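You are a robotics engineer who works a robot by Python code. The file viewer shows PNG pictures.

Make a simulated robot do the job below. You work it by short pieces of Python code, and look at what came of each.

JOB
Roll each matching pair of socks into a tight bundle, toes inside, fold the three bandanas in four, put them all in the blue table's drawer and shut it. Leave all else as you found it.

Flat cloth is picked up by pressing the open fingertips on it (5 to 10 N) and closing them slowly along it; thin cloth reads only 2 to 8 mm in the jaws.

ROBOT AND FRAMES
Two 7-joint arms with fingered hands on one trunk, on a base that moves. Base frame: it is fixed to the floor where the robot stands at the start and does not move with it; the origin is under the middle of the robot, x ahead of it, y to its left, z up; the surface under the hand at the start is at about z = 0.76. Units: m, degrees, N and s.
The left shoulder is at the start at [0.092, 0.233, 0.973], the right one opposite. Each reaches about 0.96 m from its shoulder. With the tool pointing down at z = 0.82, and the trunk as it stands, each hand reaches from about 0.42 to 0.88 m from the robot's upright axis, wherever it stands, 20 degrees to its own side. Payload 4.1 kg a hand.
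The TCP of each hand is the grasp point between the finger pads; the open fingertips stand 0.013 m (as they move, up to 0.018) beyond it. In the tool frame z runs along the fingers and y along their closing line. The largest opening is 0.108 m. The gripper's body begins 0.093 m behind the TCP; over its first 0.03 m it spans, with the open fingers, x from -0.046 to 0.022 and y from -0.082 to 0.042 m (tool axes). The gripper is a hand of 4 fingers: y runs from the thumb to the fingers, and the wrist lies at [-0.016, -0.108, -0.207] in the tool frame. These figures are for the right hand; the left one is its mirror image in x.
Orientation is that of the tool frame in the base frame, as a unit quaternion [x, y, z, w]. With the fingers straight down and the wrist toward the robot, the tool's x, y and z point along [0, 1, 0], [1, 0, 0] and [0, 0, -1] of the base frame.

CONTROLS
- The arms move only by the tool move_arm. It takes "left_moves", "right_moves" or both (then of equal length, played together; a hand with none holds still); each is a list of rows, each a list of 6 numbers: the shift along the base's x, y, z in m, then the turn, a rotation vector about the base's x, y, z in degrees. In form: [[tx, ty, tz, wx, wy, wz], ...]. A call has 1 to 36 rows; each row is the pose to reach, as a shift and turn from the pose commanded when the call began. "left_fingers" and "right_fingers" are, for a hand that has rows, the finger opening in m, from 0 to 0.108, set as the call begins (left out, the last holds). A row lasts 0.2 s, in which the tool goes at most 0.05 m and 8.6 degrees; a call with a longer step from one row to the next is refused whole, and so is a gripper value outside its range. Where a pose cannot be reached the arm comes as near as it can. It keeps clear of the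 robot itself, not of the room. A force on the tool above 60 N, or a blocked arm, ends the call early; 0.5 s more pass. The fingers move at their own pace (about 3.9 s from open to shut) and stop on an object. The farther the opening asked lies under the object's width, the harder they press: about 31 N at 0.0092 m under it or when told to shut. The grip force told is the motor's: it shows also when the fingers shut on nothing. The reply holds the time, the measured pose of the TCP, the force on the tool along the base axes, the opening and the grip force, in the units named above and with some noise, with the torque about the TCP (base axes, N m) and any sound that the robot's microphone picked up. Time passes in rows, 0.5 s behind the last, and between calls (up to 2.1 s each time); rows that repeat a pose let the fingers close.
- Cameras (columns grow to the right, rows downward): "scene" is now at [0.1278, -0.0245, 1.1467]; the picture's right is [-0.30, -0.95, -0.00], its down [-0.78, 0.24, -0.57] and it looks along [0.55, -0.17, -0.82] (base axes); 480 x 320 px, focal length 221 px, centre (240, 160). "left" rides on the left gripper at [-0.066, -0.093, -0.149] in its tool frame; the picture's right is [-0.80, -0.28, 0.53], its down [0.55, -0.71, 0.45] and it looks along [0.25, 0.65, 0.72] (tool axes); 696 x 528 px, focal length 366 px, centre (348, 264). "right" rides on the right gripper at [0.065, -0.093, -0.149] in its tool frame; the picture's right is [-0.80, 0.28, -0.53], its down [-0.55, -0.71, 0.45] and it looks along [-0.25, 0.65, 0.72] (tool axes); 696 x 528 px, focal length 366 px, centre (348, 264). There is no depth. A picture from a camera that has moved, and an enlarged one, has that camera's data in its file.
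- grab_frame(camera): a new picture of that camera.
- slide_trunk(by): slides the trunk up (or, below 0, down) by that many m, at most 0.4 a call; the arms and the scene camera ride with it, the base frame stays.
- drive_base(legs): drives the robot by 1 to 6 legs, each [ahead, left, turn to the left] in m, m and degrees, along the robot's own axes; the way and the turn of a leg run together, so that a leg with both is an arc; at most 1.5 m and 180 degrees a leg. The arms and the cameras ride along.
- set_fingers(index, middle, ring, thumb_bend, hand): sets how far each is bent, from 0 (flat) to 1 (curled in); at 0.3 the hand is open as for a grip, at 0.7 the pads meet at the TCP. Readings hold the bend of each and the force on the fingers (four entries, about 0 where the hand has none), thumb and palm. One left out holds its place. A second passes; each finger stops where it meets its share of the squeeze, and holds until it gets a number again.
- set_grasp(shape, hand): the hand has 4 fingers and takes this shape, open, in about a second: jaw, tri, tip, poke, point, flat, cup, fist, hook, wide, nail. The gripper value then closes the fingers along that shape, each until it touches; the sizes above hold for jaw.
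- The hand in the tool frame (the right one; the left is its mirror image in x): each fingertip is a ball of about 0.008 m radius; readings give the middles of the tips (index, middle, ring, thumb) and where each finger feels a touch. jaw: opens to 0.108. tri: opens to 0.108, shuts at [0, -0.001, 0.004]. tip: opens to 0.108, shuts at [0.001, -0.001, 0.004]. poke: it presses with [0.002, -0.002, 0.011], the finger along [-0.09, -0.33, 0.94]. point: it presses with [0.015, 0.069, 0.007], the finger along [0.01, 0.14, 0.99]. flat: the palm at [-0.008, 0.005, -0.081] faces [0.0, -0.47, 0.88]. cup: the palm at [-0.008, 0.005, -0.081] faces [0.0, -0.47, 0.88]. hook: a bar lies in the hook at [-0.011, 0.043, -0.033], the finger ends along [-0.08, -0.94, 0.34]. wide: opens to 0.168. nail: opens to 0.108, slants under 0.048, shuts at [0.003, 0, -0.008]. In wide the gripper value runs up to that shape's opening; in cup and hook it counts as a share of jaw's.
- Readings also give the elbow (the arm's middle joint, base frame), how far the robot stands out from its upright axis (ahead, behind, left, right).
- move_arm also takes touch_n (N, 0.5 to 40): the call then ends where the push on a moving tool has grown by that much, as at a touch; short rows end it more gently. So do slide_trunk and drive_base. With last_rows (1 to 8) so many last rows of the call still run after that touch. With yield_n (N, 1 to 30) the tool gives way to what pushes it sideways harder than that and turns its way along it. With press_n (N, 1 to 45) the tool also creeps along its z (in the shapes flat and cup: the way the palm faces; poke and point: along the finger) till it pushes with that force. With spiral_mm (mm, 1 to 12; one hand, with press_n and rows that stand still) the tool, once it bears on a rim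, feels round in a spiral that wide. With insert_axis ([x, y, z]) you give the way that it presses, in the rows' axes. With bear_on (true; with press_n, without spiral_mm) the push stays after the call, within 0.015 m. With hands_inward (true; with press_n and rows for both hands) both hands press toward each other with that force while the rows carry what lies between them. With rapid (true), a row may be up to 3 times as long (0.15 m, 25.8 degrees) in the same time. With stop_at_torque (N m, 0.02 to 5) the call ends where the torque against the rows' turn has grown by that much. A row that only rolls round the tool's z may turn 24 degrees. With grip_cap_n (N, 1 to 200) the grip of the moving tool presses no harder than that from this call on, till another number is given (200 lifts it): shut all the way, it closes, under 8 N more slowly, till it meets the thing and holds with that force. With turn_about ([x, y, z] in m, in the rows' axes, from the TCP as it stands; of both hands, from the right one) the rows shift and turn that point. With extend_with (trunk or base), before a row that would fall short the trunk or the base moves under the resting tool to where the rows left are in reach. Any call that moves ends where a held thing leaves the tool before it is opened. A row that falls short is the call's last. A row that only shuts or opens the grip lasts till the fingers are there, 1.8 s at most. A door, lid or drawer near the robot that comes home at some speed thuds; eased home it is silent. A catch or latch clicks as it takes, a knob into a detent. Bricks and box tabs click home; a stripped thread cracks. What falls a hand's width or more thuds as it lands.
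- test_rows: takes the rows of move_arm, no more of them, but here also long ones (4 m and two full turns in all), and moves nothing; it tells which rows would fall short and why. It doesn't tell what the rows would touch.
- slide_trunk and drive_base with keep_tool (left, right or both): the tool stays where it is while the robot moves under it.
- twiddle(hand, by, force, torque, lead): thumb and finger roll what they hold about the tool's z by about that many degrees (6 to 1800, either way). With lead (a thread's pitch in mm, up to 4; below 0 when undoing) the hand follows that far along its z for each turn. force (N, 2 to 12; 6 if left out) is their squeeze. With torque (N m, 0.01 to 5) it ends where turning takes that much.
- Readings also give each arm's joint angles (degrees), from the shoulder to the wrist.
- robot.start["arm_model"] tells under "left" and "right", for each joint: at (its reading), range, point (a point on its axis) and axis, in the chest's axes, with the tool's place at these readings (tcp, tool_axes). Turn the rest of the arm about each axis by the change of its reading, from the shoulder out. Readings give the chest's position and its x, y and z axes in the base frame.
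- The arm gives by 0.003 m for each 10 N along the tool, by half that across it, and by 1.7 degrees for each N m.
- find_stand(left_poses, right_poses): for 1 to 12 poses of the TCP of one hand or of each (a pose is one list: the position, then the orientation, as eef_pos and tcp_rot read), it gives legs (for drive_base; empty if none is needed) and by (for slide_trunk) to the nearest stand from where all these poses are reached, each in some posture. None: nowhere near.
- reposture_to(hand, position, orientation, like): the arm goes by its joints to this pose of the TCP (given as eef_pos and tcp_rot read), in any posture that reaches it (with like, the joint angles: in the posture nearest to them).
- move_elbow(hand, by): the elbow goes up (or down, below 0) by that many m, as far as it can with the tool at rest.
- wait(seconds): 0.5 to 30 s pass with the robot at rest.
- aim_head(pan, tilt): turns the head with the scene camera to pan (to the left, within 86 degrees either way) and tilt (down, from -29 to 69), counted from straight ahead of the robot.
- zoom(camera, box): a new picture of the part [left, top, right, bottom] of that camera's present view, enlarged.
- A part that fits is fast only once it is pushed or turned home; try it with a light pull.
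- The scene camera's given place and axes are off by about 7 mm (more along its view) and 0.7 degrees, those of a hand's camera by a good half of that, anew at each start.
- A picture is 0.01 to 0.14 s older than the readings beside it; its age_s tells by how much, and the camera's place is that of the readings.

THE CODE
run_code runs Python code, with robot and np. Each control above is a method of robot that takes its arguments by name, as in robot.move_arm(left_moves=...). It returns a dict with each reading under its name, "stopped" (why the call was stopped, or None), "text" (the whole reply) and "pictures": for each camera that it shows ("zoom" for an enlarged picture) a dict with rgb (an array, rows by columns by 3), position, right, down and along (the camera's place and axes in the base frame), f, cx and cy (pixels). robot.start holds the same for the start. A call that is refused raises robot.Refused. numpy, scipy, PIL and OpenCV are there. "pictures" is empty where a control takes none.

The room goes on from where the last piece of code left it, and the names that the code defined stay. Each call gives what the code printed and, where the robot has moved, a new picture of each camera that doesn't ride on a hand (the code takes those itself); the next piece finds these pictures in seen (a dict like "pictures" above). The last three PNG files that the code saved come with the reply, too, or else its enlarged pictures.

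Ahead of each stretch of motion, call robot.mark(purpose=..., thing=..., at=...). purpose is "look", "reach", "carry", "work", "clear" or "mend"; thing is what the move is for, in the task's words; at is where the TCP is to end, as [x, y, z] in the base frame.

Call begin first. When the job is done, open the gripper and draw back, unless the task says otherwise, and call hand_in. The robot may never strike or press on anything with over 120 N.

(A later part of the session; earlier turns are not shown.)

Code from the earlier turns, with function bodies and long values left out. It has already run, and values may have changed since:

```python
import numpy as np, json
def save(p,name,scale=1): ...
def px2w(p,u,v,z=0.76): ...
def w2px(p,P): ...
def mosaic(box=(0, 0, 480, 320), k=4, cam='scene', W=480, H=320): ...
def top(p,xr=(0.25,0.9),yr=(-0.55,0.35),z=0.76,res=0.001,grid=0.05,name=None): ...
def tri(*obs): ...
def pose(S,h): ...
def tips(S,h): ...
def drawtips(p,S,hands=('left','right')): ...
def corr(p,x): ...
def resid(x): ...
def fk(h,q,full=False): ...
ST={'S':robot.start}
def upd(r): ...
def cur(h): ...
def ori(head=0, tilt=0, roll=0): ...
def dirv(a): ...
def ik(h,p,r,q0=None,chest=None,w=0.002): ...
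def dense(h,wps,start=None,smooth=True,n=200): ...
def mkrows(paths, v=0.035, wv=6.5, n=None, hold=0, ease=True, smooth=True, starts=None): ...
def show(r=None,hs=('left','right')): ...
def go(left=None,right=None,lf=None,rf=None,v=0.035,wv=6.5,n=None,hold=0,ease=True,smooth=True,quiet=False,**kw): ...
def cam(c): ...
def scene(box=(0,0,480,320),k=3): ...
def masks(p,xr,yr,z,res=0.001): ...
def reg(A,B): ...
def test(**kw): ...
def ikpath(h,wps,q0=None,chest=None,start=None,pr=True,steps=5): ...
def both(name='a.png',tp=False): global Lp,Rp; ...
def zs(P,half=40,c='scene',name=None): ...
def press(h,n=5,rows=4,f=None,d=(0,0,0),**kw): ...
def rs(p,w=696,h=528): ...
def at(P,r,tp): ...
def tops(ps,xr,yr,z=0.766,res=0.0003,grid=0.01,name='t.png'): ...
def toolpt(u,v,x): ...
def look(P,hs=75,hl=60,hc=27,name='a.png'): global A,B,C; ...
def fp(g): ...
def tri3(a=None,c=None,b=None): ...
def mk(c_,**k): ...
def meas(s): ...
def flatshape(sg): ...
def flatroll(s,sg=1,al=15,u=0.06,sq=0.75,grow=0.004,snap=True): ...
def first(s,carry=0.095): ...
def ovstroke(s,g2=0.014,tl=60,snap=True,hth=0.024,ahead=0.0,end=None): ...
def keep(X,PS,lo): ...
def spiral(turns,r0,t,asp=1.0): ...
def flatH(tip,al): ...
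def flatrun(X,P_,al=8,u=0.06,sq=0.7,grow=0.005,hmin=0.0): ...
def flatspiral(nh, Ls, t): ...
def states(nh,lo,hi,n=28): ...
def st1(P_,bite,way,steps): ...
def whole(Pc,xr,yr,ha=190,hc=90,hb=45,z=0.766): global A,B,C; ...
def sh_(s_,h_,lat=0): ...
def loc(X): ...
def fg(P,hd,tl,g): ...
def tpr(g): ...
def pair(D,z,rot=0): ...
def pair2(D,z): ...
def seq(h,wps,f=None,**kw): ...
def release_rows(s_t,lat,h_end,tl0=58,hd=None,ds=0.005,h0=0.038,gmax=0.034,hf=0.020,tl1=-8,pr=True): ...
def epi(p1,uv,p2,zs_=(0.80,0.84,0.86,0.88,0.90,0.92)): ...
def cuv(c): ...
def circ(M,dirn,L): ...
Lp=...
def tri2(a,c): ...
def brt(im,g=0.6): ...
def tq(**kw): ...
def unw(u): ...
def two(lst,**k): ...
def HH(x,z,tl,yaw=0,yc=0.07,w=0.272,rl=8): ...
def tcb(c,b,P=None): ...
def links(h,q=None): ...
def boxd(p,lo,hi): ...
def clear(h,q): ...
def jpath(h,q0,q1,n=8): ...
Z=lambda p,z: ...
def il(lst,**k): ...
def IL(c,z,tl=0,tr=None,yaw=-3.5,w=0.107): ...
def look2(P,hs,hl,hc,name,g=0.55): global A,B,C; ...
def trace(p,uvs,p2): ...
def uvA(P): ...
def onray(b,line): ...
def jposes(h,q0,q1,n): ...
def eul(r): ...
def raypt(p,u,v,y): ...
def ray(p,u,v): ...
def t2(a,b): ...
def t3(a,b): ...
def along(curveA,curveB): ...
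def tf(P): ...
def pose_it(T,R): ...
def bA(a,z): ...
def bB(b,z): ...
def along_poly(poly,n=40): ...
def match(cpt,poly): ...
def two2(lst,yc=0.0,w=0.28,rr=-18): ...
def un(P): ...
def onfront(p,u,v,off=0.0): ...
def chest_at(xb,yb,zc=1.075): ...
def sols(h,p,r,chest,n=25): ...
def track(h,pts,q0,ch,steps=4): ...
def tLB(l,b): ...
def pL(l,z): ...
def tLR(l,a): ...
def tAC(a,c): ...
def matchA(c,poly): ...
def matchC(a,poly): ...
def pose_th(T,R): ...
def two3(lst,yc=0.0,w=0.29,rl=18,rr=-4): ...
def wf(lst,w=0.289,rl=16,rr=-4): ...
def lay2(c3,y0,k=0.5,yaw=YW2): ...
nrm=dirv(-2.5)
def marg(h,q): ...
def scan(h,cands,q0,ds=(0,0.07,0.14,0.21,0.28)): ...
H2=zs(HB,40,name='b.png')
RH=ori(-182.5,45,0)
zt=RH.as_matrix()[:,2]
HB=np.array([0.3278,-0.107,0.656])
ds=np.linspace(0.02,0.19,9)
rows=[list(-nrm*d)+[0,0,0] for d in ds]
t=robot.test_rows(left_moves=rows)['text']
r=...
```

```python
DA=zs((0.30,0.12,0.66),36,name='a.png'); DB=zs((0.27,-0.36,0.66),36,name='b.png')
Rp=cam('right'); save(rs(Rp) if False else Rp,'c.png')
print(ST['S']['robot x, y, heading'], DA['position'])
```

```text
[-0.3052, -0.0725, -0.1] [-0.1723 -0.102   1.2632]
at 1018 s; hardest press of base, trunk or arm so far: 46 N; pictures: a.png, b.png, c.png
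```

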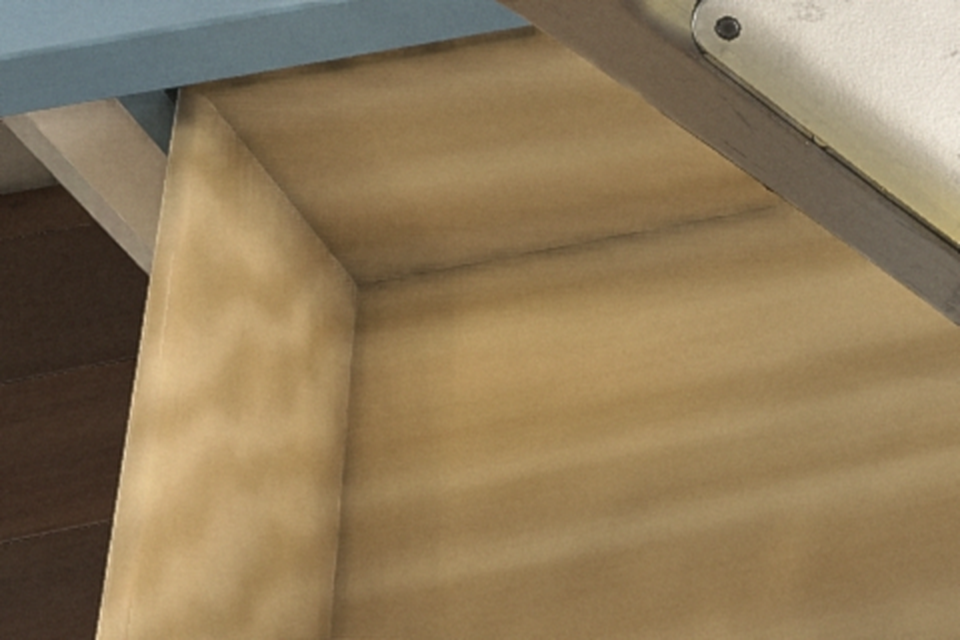

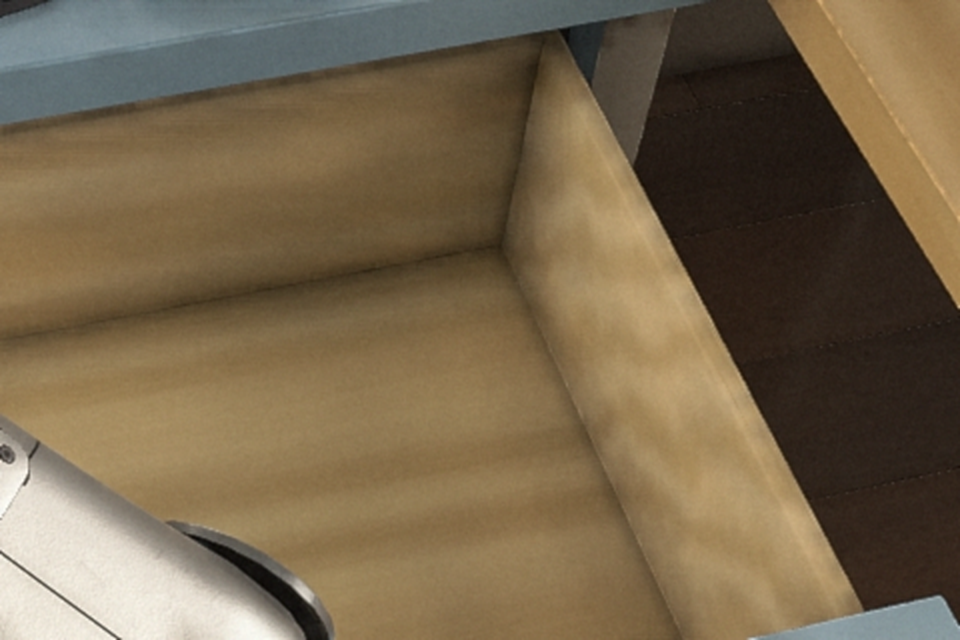

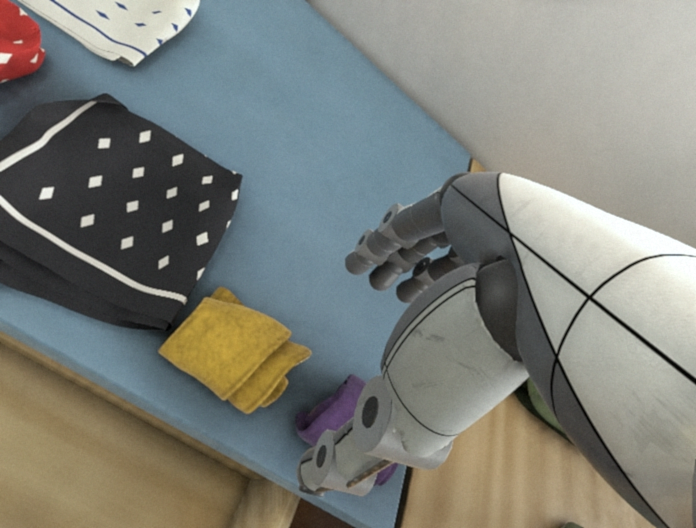

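```python
ex=nrm; ey=np.array([-nrm[1],nrm[0],0]); O=np.array([0.36,-0.111,0])
def dd(P): return np.round([(P-O)@ex,(P-O)@ey,P[2]],4)
for z in (0.715,0.725,0.734):
    print('top z',z,'Lin',dd(px2w(DA,205/2,95/2,z)),dd(px2w(DA,128/2,600/2,z)),'Lout',dd(px2w(DA,103/2,600/2,z)),'Rin',dd(px2w(DB,546/2,42/2,z)),dd(px2w(DB,838/2,600/2,z)),'Rout',dd(px2w(DB,857/2,600/2,z)))
for z in (0.58,0.59,0.60):
    print('floor z',z,'BL',dd(px2w(DA,358/2,287/2,z)),'L',dd(px2w(DA,332/2,630/2,z)),'BR',dd(px2w(DB,503/2,246/2,z)),'R',dd(px2w(DB,679/2,630/2,z)),'rcam',dd(px2w(Rp,251,478,z)))
print(tri((DB,503/2,246/2),(Rp,251,478)))
print('table edge',dd(px2w(DA,100/2,45/2,0.76)),dd(px2w(DB,100/2,58/2,0.76)))
print('front top back edge',dd(px2w(DB,760/2,637/2,0.734)),dd(px2w(DB,943/2,596/2,0.734)))
```

```text
top z 0.715 Lin [0.0102 0.3029 0.715 ] [-0.1907  0.3056  0.715 ] Lout [-0.1888  0.3129  0.715 ] Rin [ 0.0107 -0.3042  0.715 ] [-0.2609 -0.3064  0.715 ] Rout [-0.2624 -0.3125  0.715 ]
top z 0.725 Lin [0.0003 0.2972 0.725 ] [-0.1969  0.2998  0.725 ] Lout [-0.1951  0.3069  0.725 ] Rin [ 0.0008 -0.2989  0.725 ] [-0.2658 -0.3011  0.725 ] Rout [-0.2673 -0.307   0.725 ]
top z 0.734 Lin [-0.0086  0.292   0.734 ] [-0.2025  0.2946  0.734 ] Lout [-0.2007  0.3015  0.734 ] Rin [-0.0082 -0.2942  0.734 ] [-0.2703 -0.2963  0.734 ] Rout [-0.2718 -0.3021  0.734 ]
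floor z 0.58 BL [0.0202 0.3097 0.58  ] L [-0.1377  0.3101  0.58  ] BR [ 0.0206 -0.3092  0.58  ] R [-0.1916 -0.3097  0.58  ] rcam [ 0.018  -0.3062  0.58  ]
floor z 0.59 BL [0.0121 0.3049 0.59  ] L [-0.1435  0.3054  0.59  ] BR [ 0.0125 -0.3049  0.59  ] R [-0.1966 -0.3054  0.59  ] rcam [ 0.0164 -0.303   0.59  ]
floor z 0.6 BL [0.004  0.3002 0.6   ] L [-0.1493  0.3006  0.6   ] BR [ 0.0044 -0.3006  0.6   ] R [-0.2015 -0.301   0.6   ] rcam [ 0.0147 -0.2998  0.6   ]
(array([ 0.3638, -0.4176,  0.5841]), [0.0012, 0.0012])
table edge [-0.0034  0.3127  0.76  ] [-0.0031 -0.1183  0.76  ]
front top back edge [-0.2769 -0.2667  0.734 ] [-0.277  -0.3294  0.734 ]
at 1018 s; hardest press of base, trunk or arm so far: 46 N; pictures: none, as the robot has not moved
```

```python
a=zs((0.408,-0.305,0.78),70,c='right',name='a.png')
b=zs((0.41,-0.365,0.78),20,name='b.png')
tops([Rp,cam('scene')],(0.34,0.50),(-0.50,-0.22),z=0.79,name='c.png')
```

```text
at 1018 s; hardest press of base, trunk or arm so far: 46 N; pictures: a.png, b.png, c.png
```

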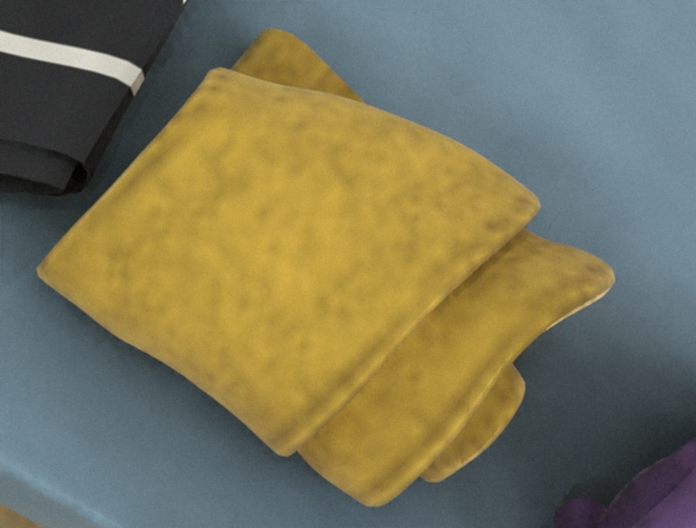

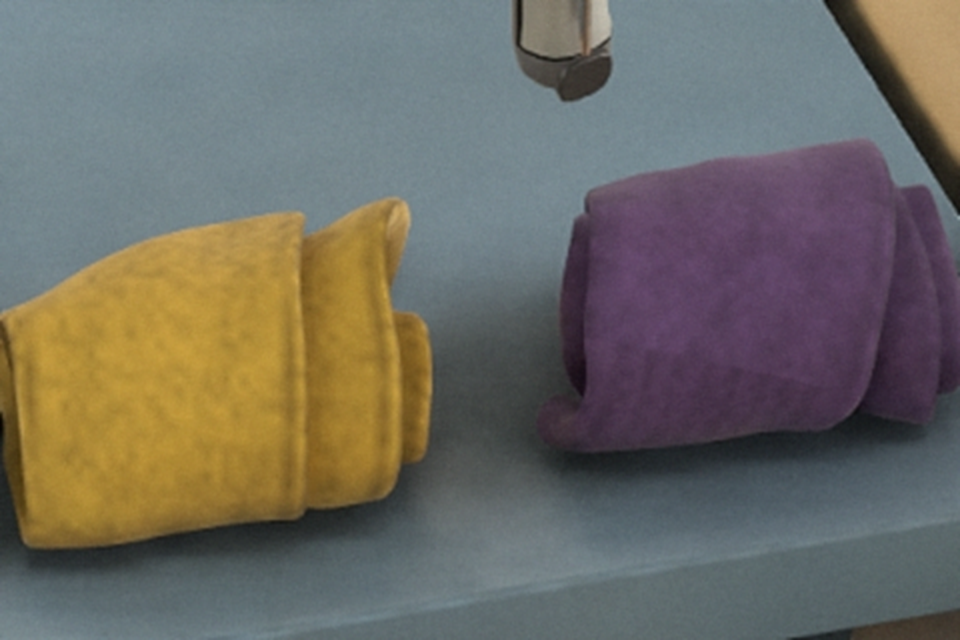

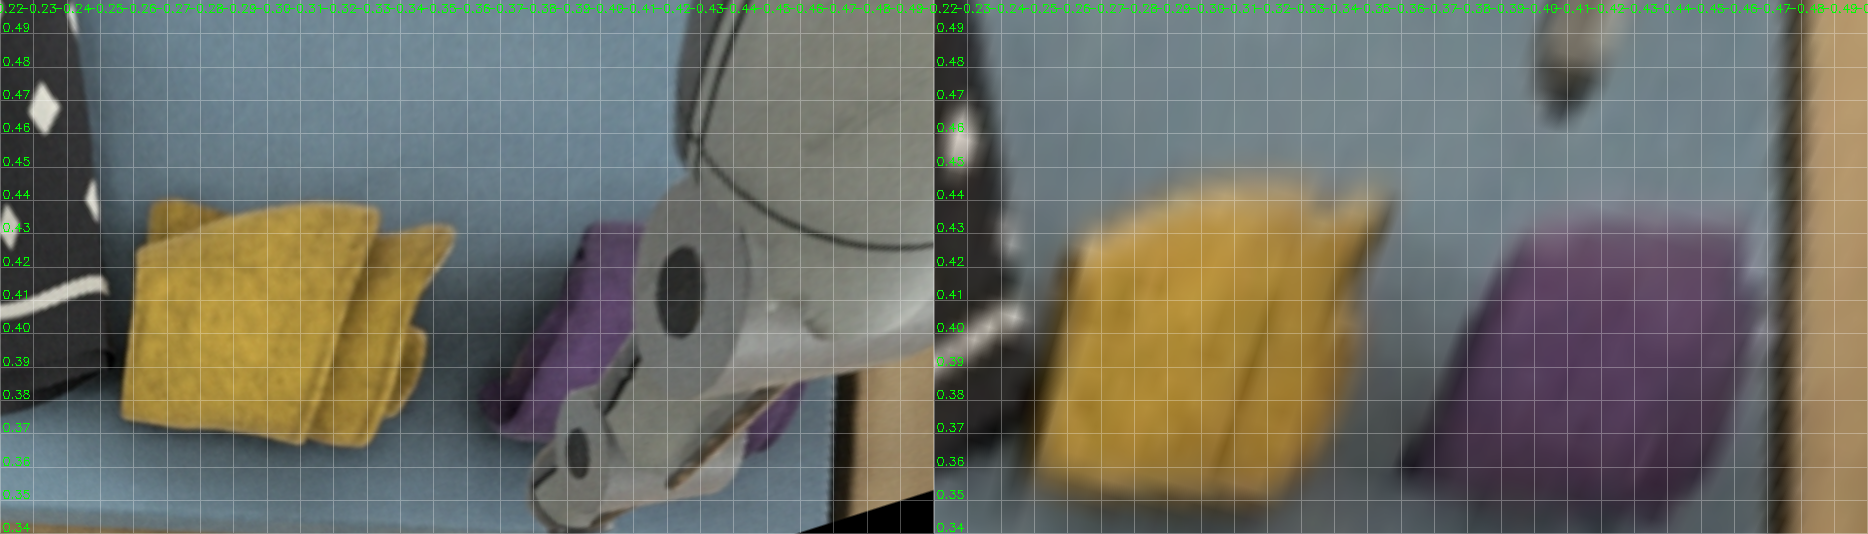

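```python
def W(u,v,z): return O+ex*u+ey*v+np.array([0,0,z])
for xb in (-0.305,-0.22):
    print('base',xb); ch=chest_at(xb,-0.076,1.075)
    q=track('right',[([0.403,-0.293,0.85],ori(-5,0)),([0.403,-0.293,0.779],ori(-5,0)),([0.403,-0.293,0.87],ori(-5,0)),(W(-0.08,-0.24,0.85),ori(-2.5,0)),(W(-0.07,-0.24,0.70),ori(-2.5,0)),(W(-0.135,-0.24,0.62),ori(-2.5,25)),(W(-0.21,-0.24,0.62),ori(-2.5,25)),(W(-0.21,-0.24,0.85),ori(-2.5,10)),([0.405,-0.415,0.779],ori(-5,0))],ST['S']['right_joint angles'],ch)
```

```text
base -0.305
    [ 0.403 -0.293  0.85 ] [ 116   49 -136   89  -95   29 -105] err 0.000 0.0 elb [ 0.1  -0.44  1.28] wr [ 0.29 -0.3   1.06]
    [ 0.403 -0.293  0.779] [ 109   45 -134   87 -108   28  -93] err 0.000 0.0 elb [ 0.13 -0.43  1.24] wr [ 0.29 -0.3   0.99]
    [ 0.403 -0.293  0.87 ] [ 116   52 -132   89  -95   33 -109] err 0.000 0.0 elb [ 0.09 -0.46  1.28] wr [ 0.29 -0.3   1.08]
    [ 0.27  -0.347  0.85 ] [ 117   70 -130  117 -120   40  -92] err 0.000 0.0 elb [ 0.02 -0.55  1.29] wr [ 0.16 -0.36  1.06]
    [ 0.28  -0.348  0.7  ] [  93   61 -121  111 -143   43  -75] err 0.000 0.0 elb [ 0.08 -0.54  1.17] wr [ 0.17 -0.36  0.91]
    [ 0.215 -0.345  0.62 ] [  83   57 -120   95 -104   36 -114] err 0.000 0.0 elb [ 0.1  -0.54  1.11] wr [ 0.2  -0.36  0.85]
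    [ 0.14  -0.342  0.62 ] [  80   62 -118  110 -120   42  -98] err 0.000 0.0 elb [ 0.08 -0.57  1.11] wr [ 0.13 -0.36  0.85]
    [ 0.14  -0.342  0.85 ] [ 104   85 -110  134 -112   58 -100] err 0.000 0.0 elb [-0.04 -0.62  1.23] wr [ 0.07 -0.35  1.07]
    [ 0.405 -0.415  0.779] [  89   67 -108   84 -107   35 -123] err 0.000 0.0 elb [ 0.06 -0.57  1.16] wr [ 0.3  -0.42  0.99]
base -0.22
    [ 0.403 -0.293  0.85 ] [ 117   58 -129  108 -114   40  -88] err 0.000 0.0 elb [ 0.15 -0.49  1.29] wr [ 0.29 -0.3   1.06]
    [ 0.403 -0.293  0.779] [ 108   54 -126  107 -126   42  -78] err 0.000 0.0 elb [ 0.19 -0.48  1.24] wr [ 0.29 -0.3   0.99]
    [ 0.403 -0.293  0.87 ] [ 118   60 -127  108 -111   42  -93] err 0.000 0.0 elb [ 0.14 -0.5   1.29] wr [ 0.29 -0.3   1.08]
    [ 0.27  -0.347  0.85 ] [ 118   78 -128  133 -128   50  -84] err 0.000 0.0 elb [ 0.07 -0.59  1.28] wr [ 0.16 -0.36  1.06]
    [ 0.28  -0.348  0.7  ] [  91   66 -121  127 -153   54  -67] err 0.000 0.0 elb [ 0.15 -0.57  1.17] wr [ 0.17 -0.36  0.91]
    [ 0.215 -0.345  0.62 ] [  89   56 -131  111 -124   34  -86] err 0.000 0.0 elb [ 0.19 -0.53  1.14] wr [ 0.2  -0.36  0.85]
    [ 0.14  -0.342  0.62 ] [  83   61 -126  125 -137   45  -75] err 0.000 0.0 elb [ 0.17 -0.56  1.12] wr [ 0.13 -0.36  0.85]
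    [ 0.14  -0.342  0.85 ] [ 132   80 -145  142 -115   45  -89] err 0.020 3.4 elb [ 0.03 -0.59  1.31] wr [ 0.1  -0.36  1.08]
    [ 0.405 -0.415  0.779] [ 110   65 -138  103 -125   27  -89] err 0.000 0.0 elb [ 0.14 -0.54  1.25] wr [ 0.3  -0.42  0.99]
at 1018 s; hardest press of base, trunk or arm so far: 46 N; pictures: none, as the robot has not moved
```

```python
def seqIL(lst,ch,ql=[97,30,-114,44,-13,70,92],qr=[112,35,-130,78,-140,-40,-110]):
    a=[IL(*e) for e in lst]
    print(' left'); track('left',[e[0] for e in a],ql,ch)
    print(' right'); track('right',[e[1] for e in a],qr,ch)
def D(v,z,tl=0,tr=None,u=-0.135): return (W(u,v,0)[:2],z,tl,tr,-2.5)
for xb,yb,zc in ((-0.22,-0.076,1.075),(-0.22,0.0,1.075)):
    print('base',xb,yb,zc)
    seqIL([((0.475,-0.1),0.85,0,0,-3),((0.475,-0.225),0.775,0,0,-3),((0.475,-0.225),0.94,0,0,-3),D(0,0.94),D(0.15,0.94),D(0.285,0.94),D(0.285,0.77),D(0.21,0.70,-5,-10),D(0.125,0.615,-8,-12),D(-0.02,0.615,-8,-12),D(-0.17,0.615,-8,-12)],chest_at(xb,yb,zc))
```

```text
base -0.22 -0.076 1.075
 left
    [ 0.528 -0.103  0.85 ] [  93   24 -114   39  -12   61   94] err 0.000 0.0 elb [0.26 0.17 1.11] wr [0.55 0.01 1.06]
    [ 0.528 -0.228  0.775] [  89    0 -145   15   21   62   91] err 0.010 1.5 elb [0.24 0.04 1.03] wr [ 0.54 -0.11  0.98]
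    [ 0.528 -0.228  0.94 ] [ 101    4 -145   15   22   73   99] err 0.005 0.8 elb [0.24 0.04 1.12] wr [ 0.54 -0.11  1.14]
    [ 0.279 -0.107  0.94 ] [ 124   46 -130  113    0   22   98] err 0.000 0.0 elb [0.17 0.26 1.33] wr [0.3  0.   1.15]
    [0.285 0.042 0.94 ] [ 124   65 -139  115   -8   32   90] err 0.000 0.0 elb [0.11 0.37 1.31] wr [0.31 0.15 1.15]
    [0.291 0.177 0.94 ] [ 124   79 -145  108  -15   47   83] err 0.000 0.0 elb [0.05 0.44 1.29] wr [0.31 0.29 1.15]
    [0.291 0.177 0.77 ] [  98   72 -137  107  -12   32   68] err 0.000 0.0 elb [0.11 0.44 1.2 ] wr [0.31 0.29 0.98]
    [0.288 0.102 0.7  ] [  93   58 -136  107  -11   17   72] err 0.000 0.0 elb [0.18 0.38 1.16] wr [0.31 0.2  0.91]
    [0.284 0.017 0.615] [  86   41 -134  100   -8    6   76] err 0.000 0.0 elb [0.23 0.3  1.09] wr [0.3  0.1  0.83]
    [ 0.278 -0.127  0.615] [  91   22 -133   94    1    2   84] err 0.000 0.0 elb [0.26 0.17 1.09] wr [ 0.3  -0.05  0.83]
    [ 0.271 -0.277  0.615] [  96    2 -134   78   11    6   92] err 0.000 0.0 elb [0.24 0.03 1.08] wr [ 0.29 -0.2   0.83]
 right
    [ 0.422 -0.097  0.85 ] [ 123   25 -144   79 -148  -39  -99] err 0.000 0.0 elb [ 0.21 -0.28  1.29] wr [ 0.43 -0.21  1.06]
    [ 0.422 -0.222  0.775] [ 112   35 -145   80 -154  -40 -109] err 0.000 0.0 elb [ 0.23 -0.37  1.24] wr [ 0.43 -0.33  0.98]
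    [ 0.422 -0.222  0.94 ] [ 128   42 -145   84 -162  -49  -94] err 0.001 0.2 elb [ 0.17 -0.38  1.34] wr [ 0.43 -0.33  1.14]
    [ 0.172 -0.103  0.94 ] [ 147   43 -135  130 -144  -14  -97] err 0.000 0.0 elb [ 0.08 -0.36  1.43] wr [ 0.18 -0.22  1.15]
    [0.178 0.047 0.94 ] [ 147   24 -124  115 -137  -13  -88] err 0.000 0.0 elb [ 0.09 -0.23  1.42] wr [ 0.19 -0.07  1.15]
    [0.184 0.182 0.94 ] [ 152    5 -121   95 -136  -19  -74] err 0.000 0.0 elb [ 0.05 -0.11  1.39] wr [0.2  0.07 1.15]
    [0.184 0.182 0.77 ] [ 128   -2 -118   93 -142    0  -84] err 0.000 0.0 elb [ 0.16 -0.1   1.26] wr [0.2  0.07 0.98]
    [0.181 0.107 0.7  ] [  99   15 -110  106 -162   17  -97] err 0.000 0.0 elb [ 0.25 -0.25  1.13] wr [ 0.19 -0.04  0.88]
    [0.177 0.022 0.615] [  78   27 -108  106 -162   14 -120] err 0.000 0.0 elb [ 0.25 -0.37  1.02] wr [ 0.19 -0.13  0.79]
    [ 0.171 -0.123  0.615] [  74   48 -111  114 -162    4 -132] err 0.000 0.0 elb [ 0.2  -0.5   1.04] wr [ 0.18 -0.28  0.79]
    [ 0.164 -0.273  0.615] [  75   64 -122  112 -162  -14 -142] err 0.000 0.0 elb [ 0.14 -0.59  1.09] wr [ 0.17 -0.43  0.79]
base -0.22 0.0 1.075
 left
    [ 0.528 -0.103  0.85 ] [  93   11 -118   23   -8   66   97] err 0.000 0.0 elb [0.25 0.17 1.08] wr [0.55 0.01 1.06]
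    [ 0.528 -0.228  0.775] [  90   -5 -145   15   22   56   94] err 0.031 4.3 elb [0.22 0.09 1.03] wr [ 0.51 -0.1   0.98]
    [ 0.528 -0.228  0.94 ] [ 103   -1 -145   15   24   67  102] err 0.025 3.7 elb [0.23 0.08 1.12] wr [ 0.52 -0.1   1.14]
    [ 0.279 -0.107  0.94 ] [ 124   36 -126  107    3   20  102] err 0.000 0.0 elb [0.19 0.27 1.32] wr [0.3  0.   1.15]
    [0.285 0.042 0.94 ] [ 123   55 -134  114   -4   26   94] err 0.000 0.0 elb [0.15 0.39 1.32] wr [0.31 0.15 1.15]
    [0.291 0.177 0.94 ] [ 124   71 -142  112  -11   39   87] err 0.000 0.0 elb [0.09 0.48 1.31] wr [0.31 0.29 1.15]
    [0.291 0.177 0.77 ] [  98   65 -134  110  -11   24   74] err 0.000 0.0 elb [0.15 0.48 1.2 ] wr [0.31 0.29 0.98]
    [0.288 0.102 0.7  ] [  95   49 -134  107   -9   11   79] err 0.000 0.0 elb [0.21 0.41 1.16] wr [0.31 0.2  0.91]
    [0.284 0.017 0.615] [  89   32 -134   97   -5    4   83] err 0.000 0.0 elb [0.25 0.31 1.09] wr [0.3  0.1  0.83]
    [ 0.278 -0.127  0.615] [  94   12 -133   86    4    4   90] err 0.000 0.0 elb [0.26 0.18 1.08] wr [ 0.3  -0.05  0.83]
    [ 0.271 -0.277  0.615] [  97  -10 -137   63   14   14   99] err 0.000 0.0 elb [0.21 0.04 1.06] wr [ 0.29 -0.2   0.83]
 right
    [ 0.422 -0.097  0.85 ] [ 121   33 -145   82 -153  -41 -102] err 0.000 0.0 elb [ 0.21 -0.26  1.3 ] wr [ 0.43 -0.21  1.06]
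    [ 0.422 -0.222  0.775] [ 109   43 -145   79 -160  -44 -110] err 0.000 0.0 elb [ 0.22 -0.35  1.24] wr [ 0.43 -0.33  0.98]
    [ 0.422 -0.222  0.94 ] [ 123   49 -145   80 -162  -56 -101] err 0.017 5.5 elb [ 0.16 -0.36  1.32] wr [ 0.44 -0.34  1.13]
    [ 0.172 -0.103  0.94 ] [ 149   52 -145  133 -152  -19 -100] err 0.000 0.0 elb [ 0.06 -0.34  1.43] wr [ 0.18 -0.22  1.15]
    [0.178 0.047 0.94 ] [ 146   34 -128  123 -141  -12  -92] err 0.000 0.0 elb [ 0.09 -0.22  1.43] wr [ 0.19 -0.07  1.15]
    [0.184 0.182 0.94 ] [ 149   16 -122  107 -137  -15  -82] err 0.000 0.0 elb [ 0.08 -0.1   1.41] wr [0.2  0.07 1.15]
    [0.184 0.182 0.77 ] [ 122   10 -117  105 -146    6  -90] err 0.000 0.0 elb [ 0.2  -0.1   1.27] wr [0.2  0.07 0.98]
    [0.181 0.107 0.7  ] [  94   27 -110  115 -162   16 -105] err 0.000 0.0 elb [ 0.26 -0.26  1.13] wr [ 0.19 -0.04  0.88]
    [0.177 0.022 0.615] [  75   38 -109  111 -162   10 -127] err 0.000 0.0 elb [ 0.23 -0.37  1.03] wr [ 0.19 -0.13  0.79]
    [ 0.171 -0.123  0.615] [  74   57 -116  114 -162   -5 -137] err 0.000 0.0 elb [ 0.17 -0.47  1.06] wr [ 0.18 -0.28  0.79]
    [ 0.164 -0.273  0.615] [  78   69 -130  107 -162  -26 -146] err 0.000 0.0 elb [ 0.12 -0.53  1.11] wr [ 0.17 -0.43  0.79]
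at 1018 s; hardest press of base, trunk or arm so far: 46 N; pictures: none, as the robot has not moved
```

```python
pl,rl=cur('left')
robot.mark(purpose="clear",thing="drawer handle",at=list(pl-0.06*zt))
r=upd(robot.move_arm(left_moves=[[0]*6]*2,left_fingers=0.03)); show(r,('left',))
pl,rl=cur('left')
LW=[(pl-0.05*zt,RH),(np.array([0.025,-0.075,0.78]),ori(-175,38,0)),(np.array([0.12,-0.02,0.86]),ori(-145,22,0)),(np.array([0.24,0.03,0.90]),ori(-112,8,0)),(np.array([0.33,0.05,0.91]),ori(-93,0,0))]
YS=np.array([0.407,-0.293,0.779]); RY=ori(-5,0,0)
p0,r0=cur('right')
RW=[(p0+(Z(YS,0.835)-p0)*u,ori(-5*u,0,0)) for u in (0.1,0.3,0.55,0.8,1.0)]
_=ikpath('left',LW)
t=tq(left=LW,right=RW); print(t[:100])
```

```text
l p [ 0.045  -0.0921  0.6519] ori [176.2  45.   -1.9] F [-9.2, -0.3, 2.9] gap 0.0277 grip 0.0 ff [0.0, 0.0, 0.0, 0.0, 9.5, 0.0] q [95, 8, -113, 114, -114, 58, 131]
  | left joints allow a turn about the tool's z of: [30.0, -60.0] | hardest press of base, trunk or arm so far: 46 N | stops so far: 2
l [ 0.0097 -0.0906  0.6873] [178.  45.  -0.] [  98    7 -109  121 -114   62  137] err 0.000 0.0 elb [0.15 0.05 1.11]
l [ 0.025 -0.075  0.78 ] [-175.   38.    0.] [ 103   22 -101  124  -94   60  127] err 0.000 0.0 elb [0.16 0.13 1.18]
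l [ 0.12 -0.02  0.86] [-145.   22.    0.] [ 97  47 -95 112 -67  64 110] err 0.000 0.0 elb [0.13 0.3  1.19]
l [0.24 0.03 0.9 ] [-112.    8.    0.] [ 90  57 -91  92 -51  64 109] err 0.000 0.0 elb [0.1  0.37 1.17]
l [0.33 0.05 0.91] [-93.   0.   0.] [ 86  57 -89  78 -44  61 111] err 0.000 0.0 elb [0.1  0.37 1.14]
every row is in reach
left fingertips at the last pose, as now bent (base frame): [[0.318, 0.026, 0.
at 1021 s; hardest press of base, trunk or arm so far: 46 N; pictures: scene
```

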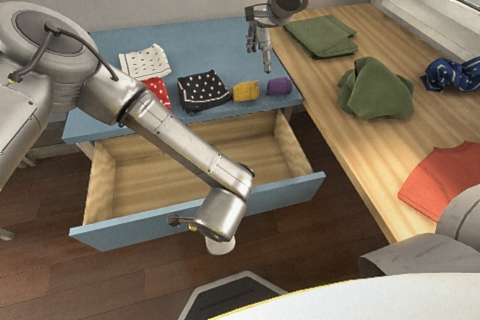

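```python
robot.mark(purpose="reach",thing="yellow socks",at=list(YS))
r=go(left=LW,right=RW,v=0.04,wv=7)
both('a.png'); zs(YS,30,name='b.png')
print(np.round(tips(ST['S'],'right'),3))
```

```text
l p [0.3283 0.0489 0.91  ] ori [-92.1  -0.1   0.7] F [-1.3, 1.2, 0.3] gap 0.0279 grip 0.1 ff [0.0, 0.0, 0.0, 0.0, 0.1, 0.0] q [88, 58, -90, 81, -44, 58, 112]
r p [ 0.4073 -0.2924  0.8352] ori [-4.9  0.2 -0.1] F [-1.3, 2.3, 0.7] gap 0.0949 grip 0.0 ff [0.1, 0.0, 0.0, 0.0, 0.0, 0.1] q [109, 53, -125, 88, -101, 36, -106]
  | left joints allow a turn about the tool's z of: [310.0, -40.0] | right joints allow a turn about the tool's z of: [140.0, -20.0] | hardest press of base, trunk or arm so far: 46 N | stops so far: 2
[[ 0.463 -0.288  0.831]
 [ 0.461 -0.308  0.831]
 [ 0.459 -0.325  0.835]
 [ 0.352 -0.295  0.833]]
at 1027 s; hardest press of base, trunk or arm so far: 46 N; pictures: scene, a.png, b.png
```

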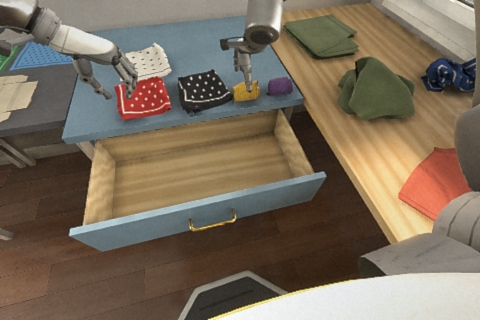

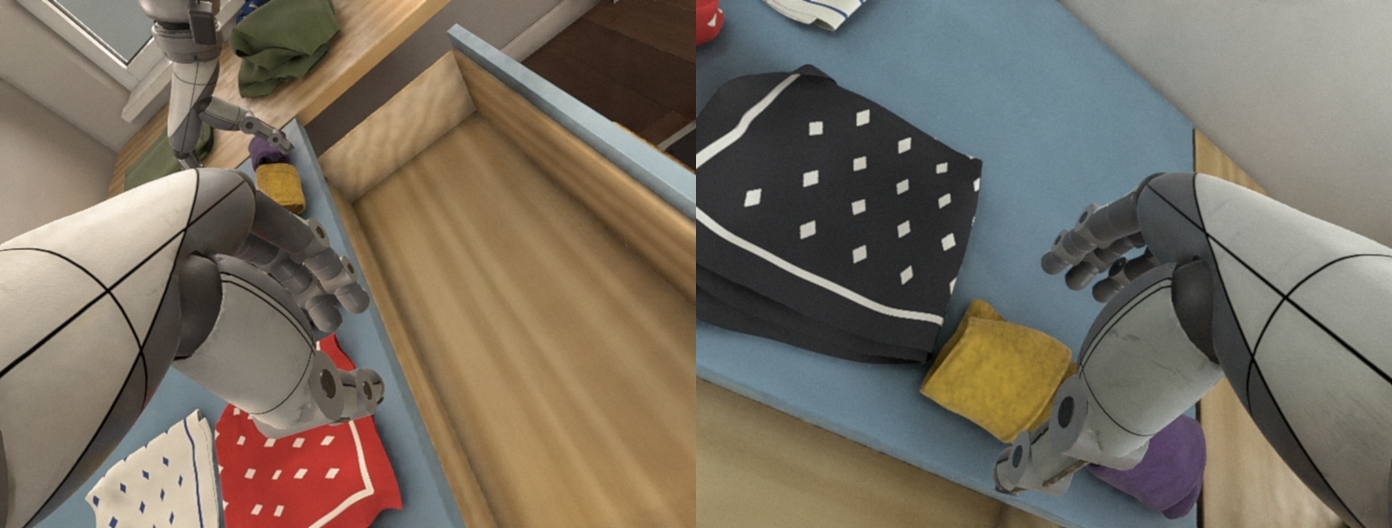

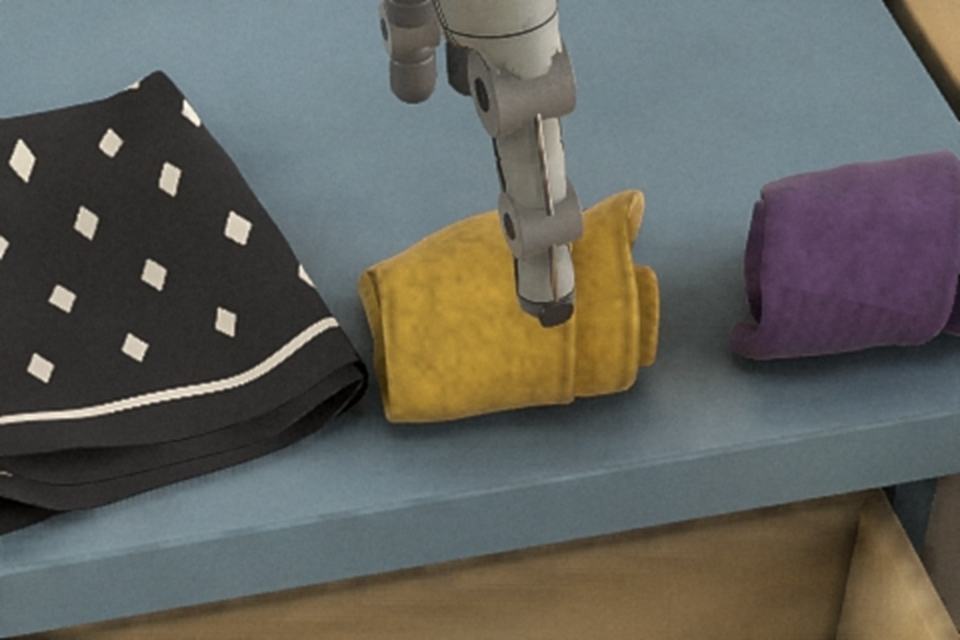

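```python
YS=np.array([0.410,-0.293,0.779])
r=go(right=[(YS,RY)],v=0.02)
both('a.png')
r=upd(robot.move_arm(right_moves=[[0]*6]*14,right_fingers=0.0,grip_cap_n=2.5)); show(r,('right',))
both('b.png'); zs(YS,30,name='c.png')
```

```text
r p [ 0.4095 -0.2927  0.779 ] ori [-4.9 -0.2  0.3] F [-0.3, 1.4, -0.7] gap 0.0949 grip 0.1 ff [0.1, 0.0, 0.0, 0.0, 0.0, 0.0] q [104, 49, -126, 86, -109, 33, -98]
  | right joints allow a turn about the tool's z of: [140.0, -10.0] | hardest press of base, trunk or arm so far: 46 N | stops so far: 2
r p [ 0.4097 -0.2934  0.7795] ori [-4.9 -0.2  0.2] F [-0.5, 1.7, 1.4] gap 0.005 grip 2.3 ff [0.1, 0.0, 0.0, 0.0, 0.1, 0.0] q [104, 49, -126, 86, -109, 33, -98]
  | right joints allow a turn about the tool's z of: [140.0, -10.0] | hardest press of base, trunk or arm so far: 46 N | stops so far: 2
at 1035 s; hardest press of base, trunk or arm so far: 46 N; pictures: scene, a.png, b.png, c.png
```

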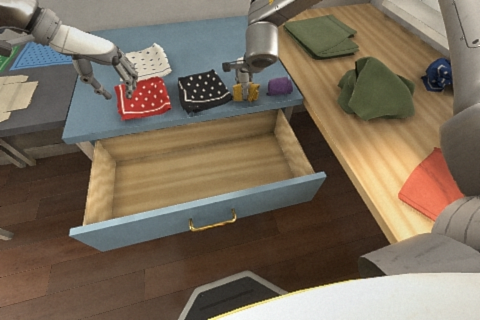

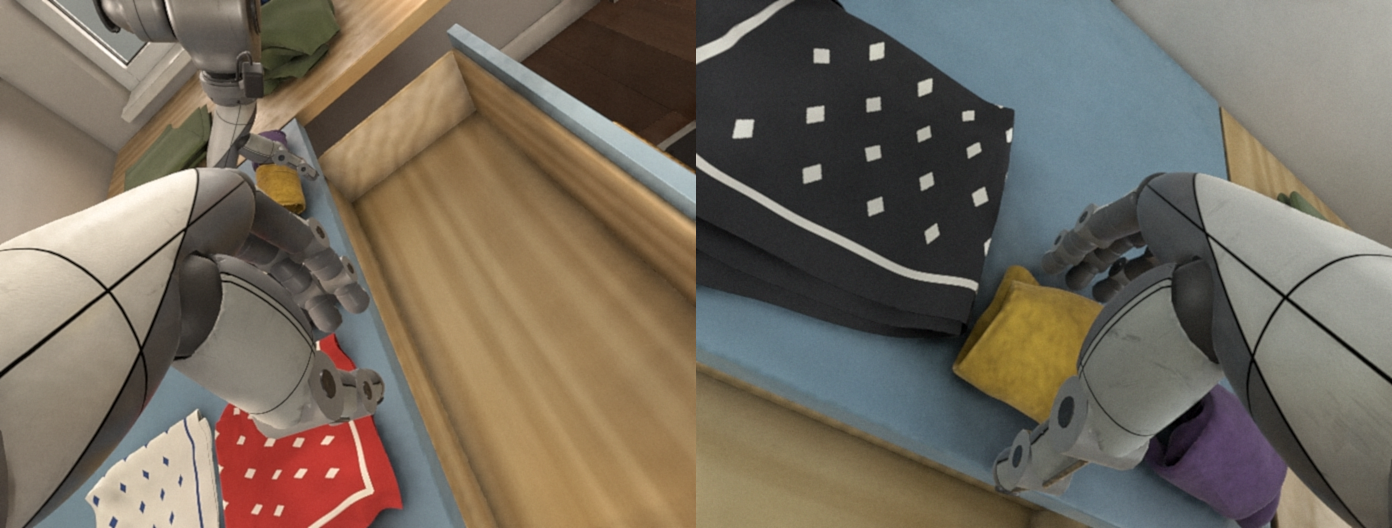

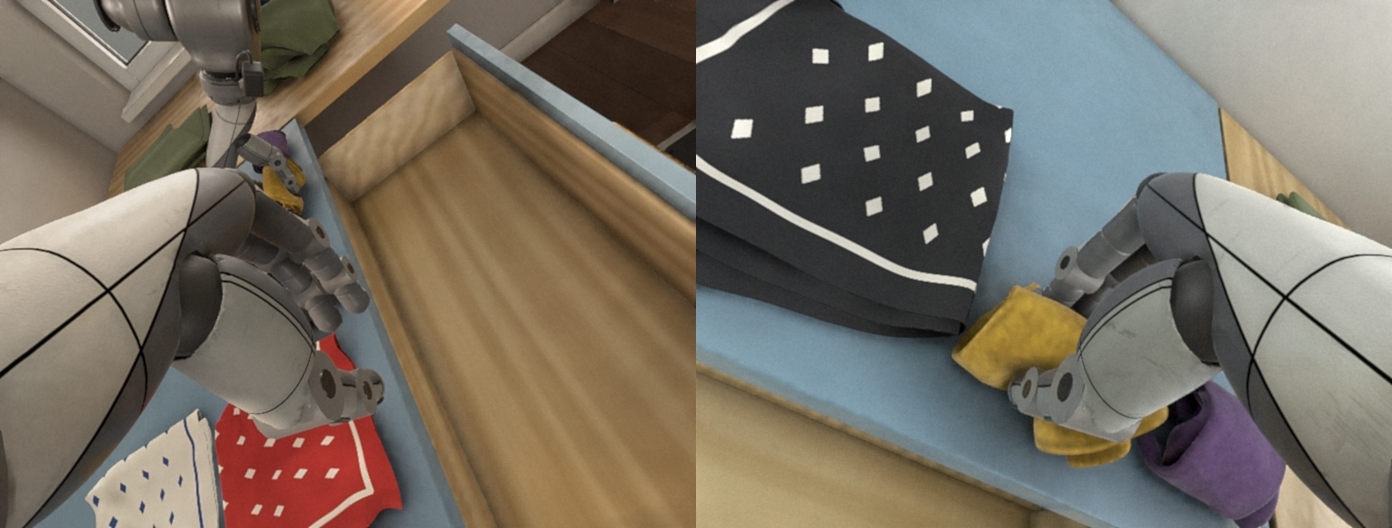

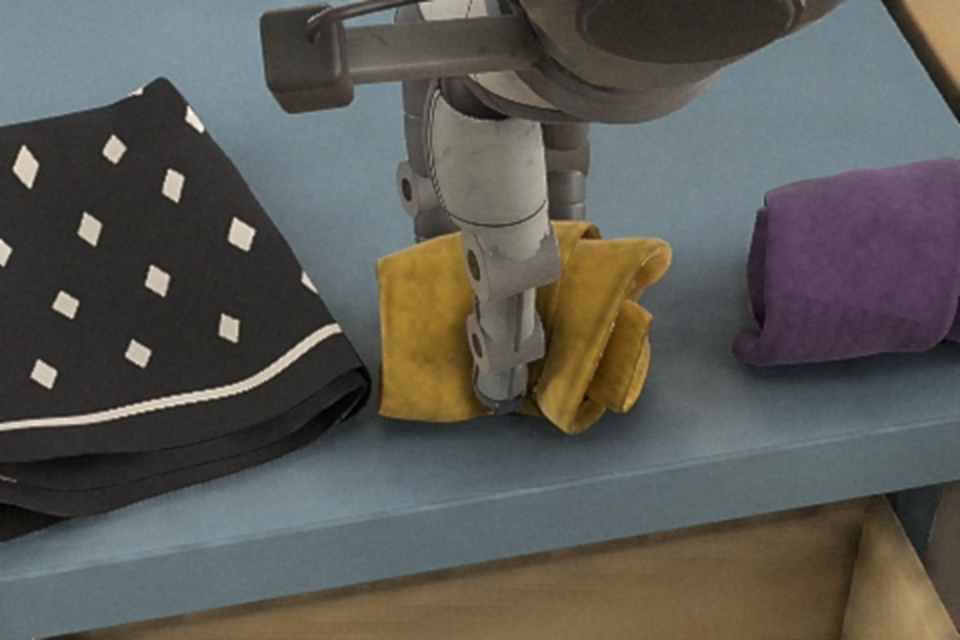

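```python
robot.mark(purpose="carry",thing="yellow socks",at=list(W(-0.13,-0.24,0.62)))
r=go(right=[(Z(YS,0.80),RY),(np.array([0.395,-0.296,0.865]),RY)],v=0.02)
both('a.png'); zs((0.395,-0.296,0.83),30,name='b.png'); zs((0.395,-0.296,0.84),70,c='left',name='c.png')
```

```text
r p [ 0.3946 -0.296   0.8645] ori [-4.9 -0.1 -0.2] F [0.6, 2.0, -2.2] gap 0.0048 grip 3.5 ff [0.0, 0.0, 0.0, 0.0, 0.0, 0.1] q [112, 56, -125, 91, -100, 38, -107]
  | right joints allow a turn about the tool's z of: [160.0, -20.0] | hardest press of base, trunk or arm so far: 46 N | stops so far: 2
at 1036 s; hardest press of base, trunk or arm so far: 46 N; pictures: scene, a.png, b.png, c.png
```

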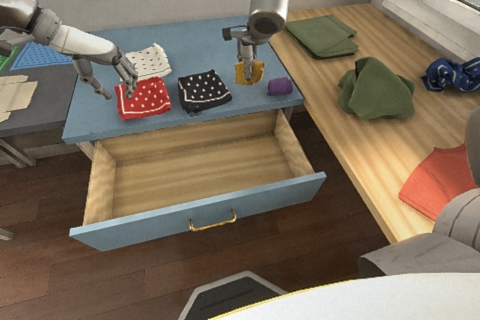

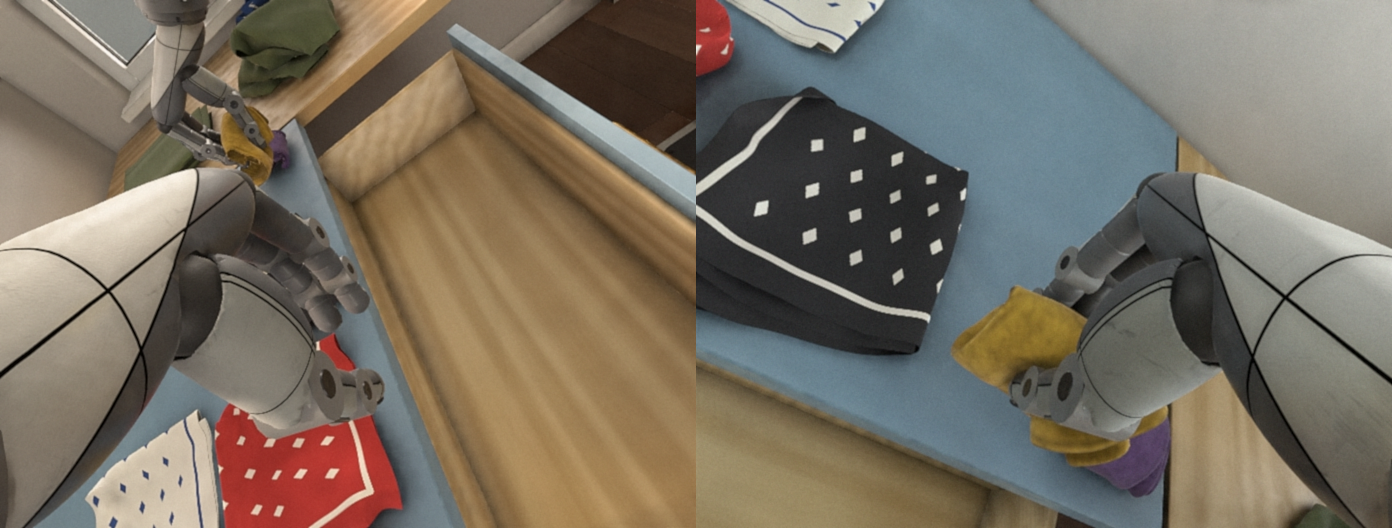

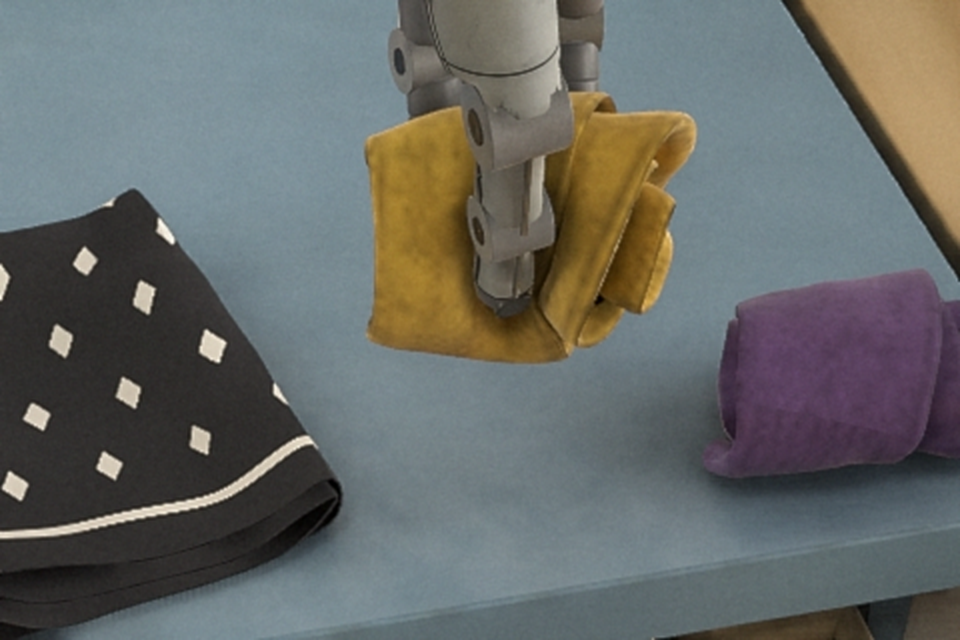

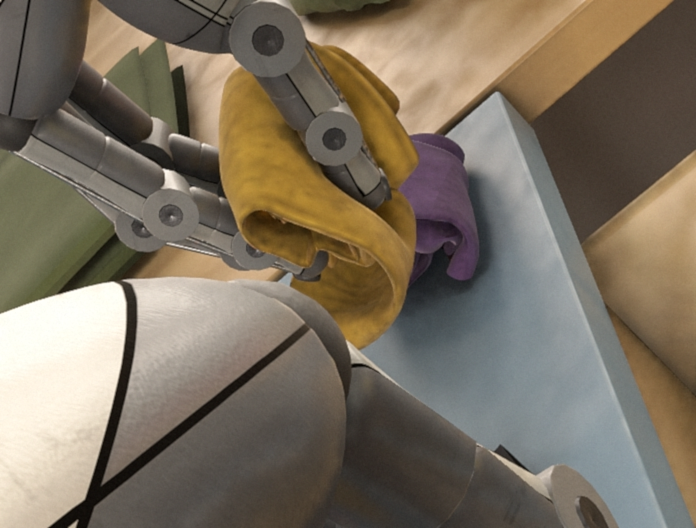

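```python
X=tri((DB,503/2,246/2),(Lp,353,205)); print(X,dd(X[0]))
for z in (0.585,0.592,0.60): print(z,dd(px2w(Lp,476,113,z)),dd(px2w(Lp,353,205,z)))
for z in (0.715,0.725): print('top',z,dd(px2w(Lp,455,52,z)))
print('front top',dd(px2w(Lp,449,31,0.734)),dd(px2w(Lp,457,24,0.734)))
VS=-0.236
RW=[(W(-0.03,-0.205,0.868),ori(-4,0)),(W(-0.085,-0.228,0.83),ori(-2.5,0)),(W(-0.09,VS,0.74),ori(-2.5,2)),(W(-0.09,VS,0.675),ori(-2.5,5))]
t=tq(right=RW); print(t[:60])
r=go(right=RW,v=0.035)
both('a.png'); zs(W(-0.09,VS,0.65),30,name='b.png'); zs(W(-0.09,VS,0.65),55,c='left',name='c.png')
```

```text
(array([ 0.362 , -0.4174,  0.5828]), [0.0027, 0.0027]) [ 0.0154 -0.306   0.5828]
0.585 [-0.2634 -0.3017  0.585 ] [ 0.0127 -0.3002  0.585 ]
0.592 [-0.261  -0.2935  0.592 ] [ 0.011 -0.292  0.592]
0.6 [-0.2584 -0.2842  0.6   ] [ 0.0089 -0.2827  0.6   ]
top 0.715 [-0.2649 -0.2918  0.715 ]
top 0.725 [-0.2603 -0.276   0.725 ]
front top [-0.2751 -0.3167  0.734 ] [-0.2894 -0.3176  0.734 ]
every row is in reach
right fingertips at the last pose, as 
r p [ 0.2598 -0.3429  0.6742] ori [-2.7  5.1  0.3] F [-1.0, 0.8, -0.2] gap 0.0048 grip 2.5 ff [0.1, 0.0, 0.0, 0.1, 0.0, 0.1] q [92, 60, -122, 109, -138, 41, -78]
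  | right joints allow a turn about the tool's z of: [310.0, -100.0] | hardest press of base, trunk or arm so far: 46 N | stops so far: 2
at 1040 s; hardest press of base, trunk or arm so far: 46 N; pictures: scene, a.png, b.png, c.png
```

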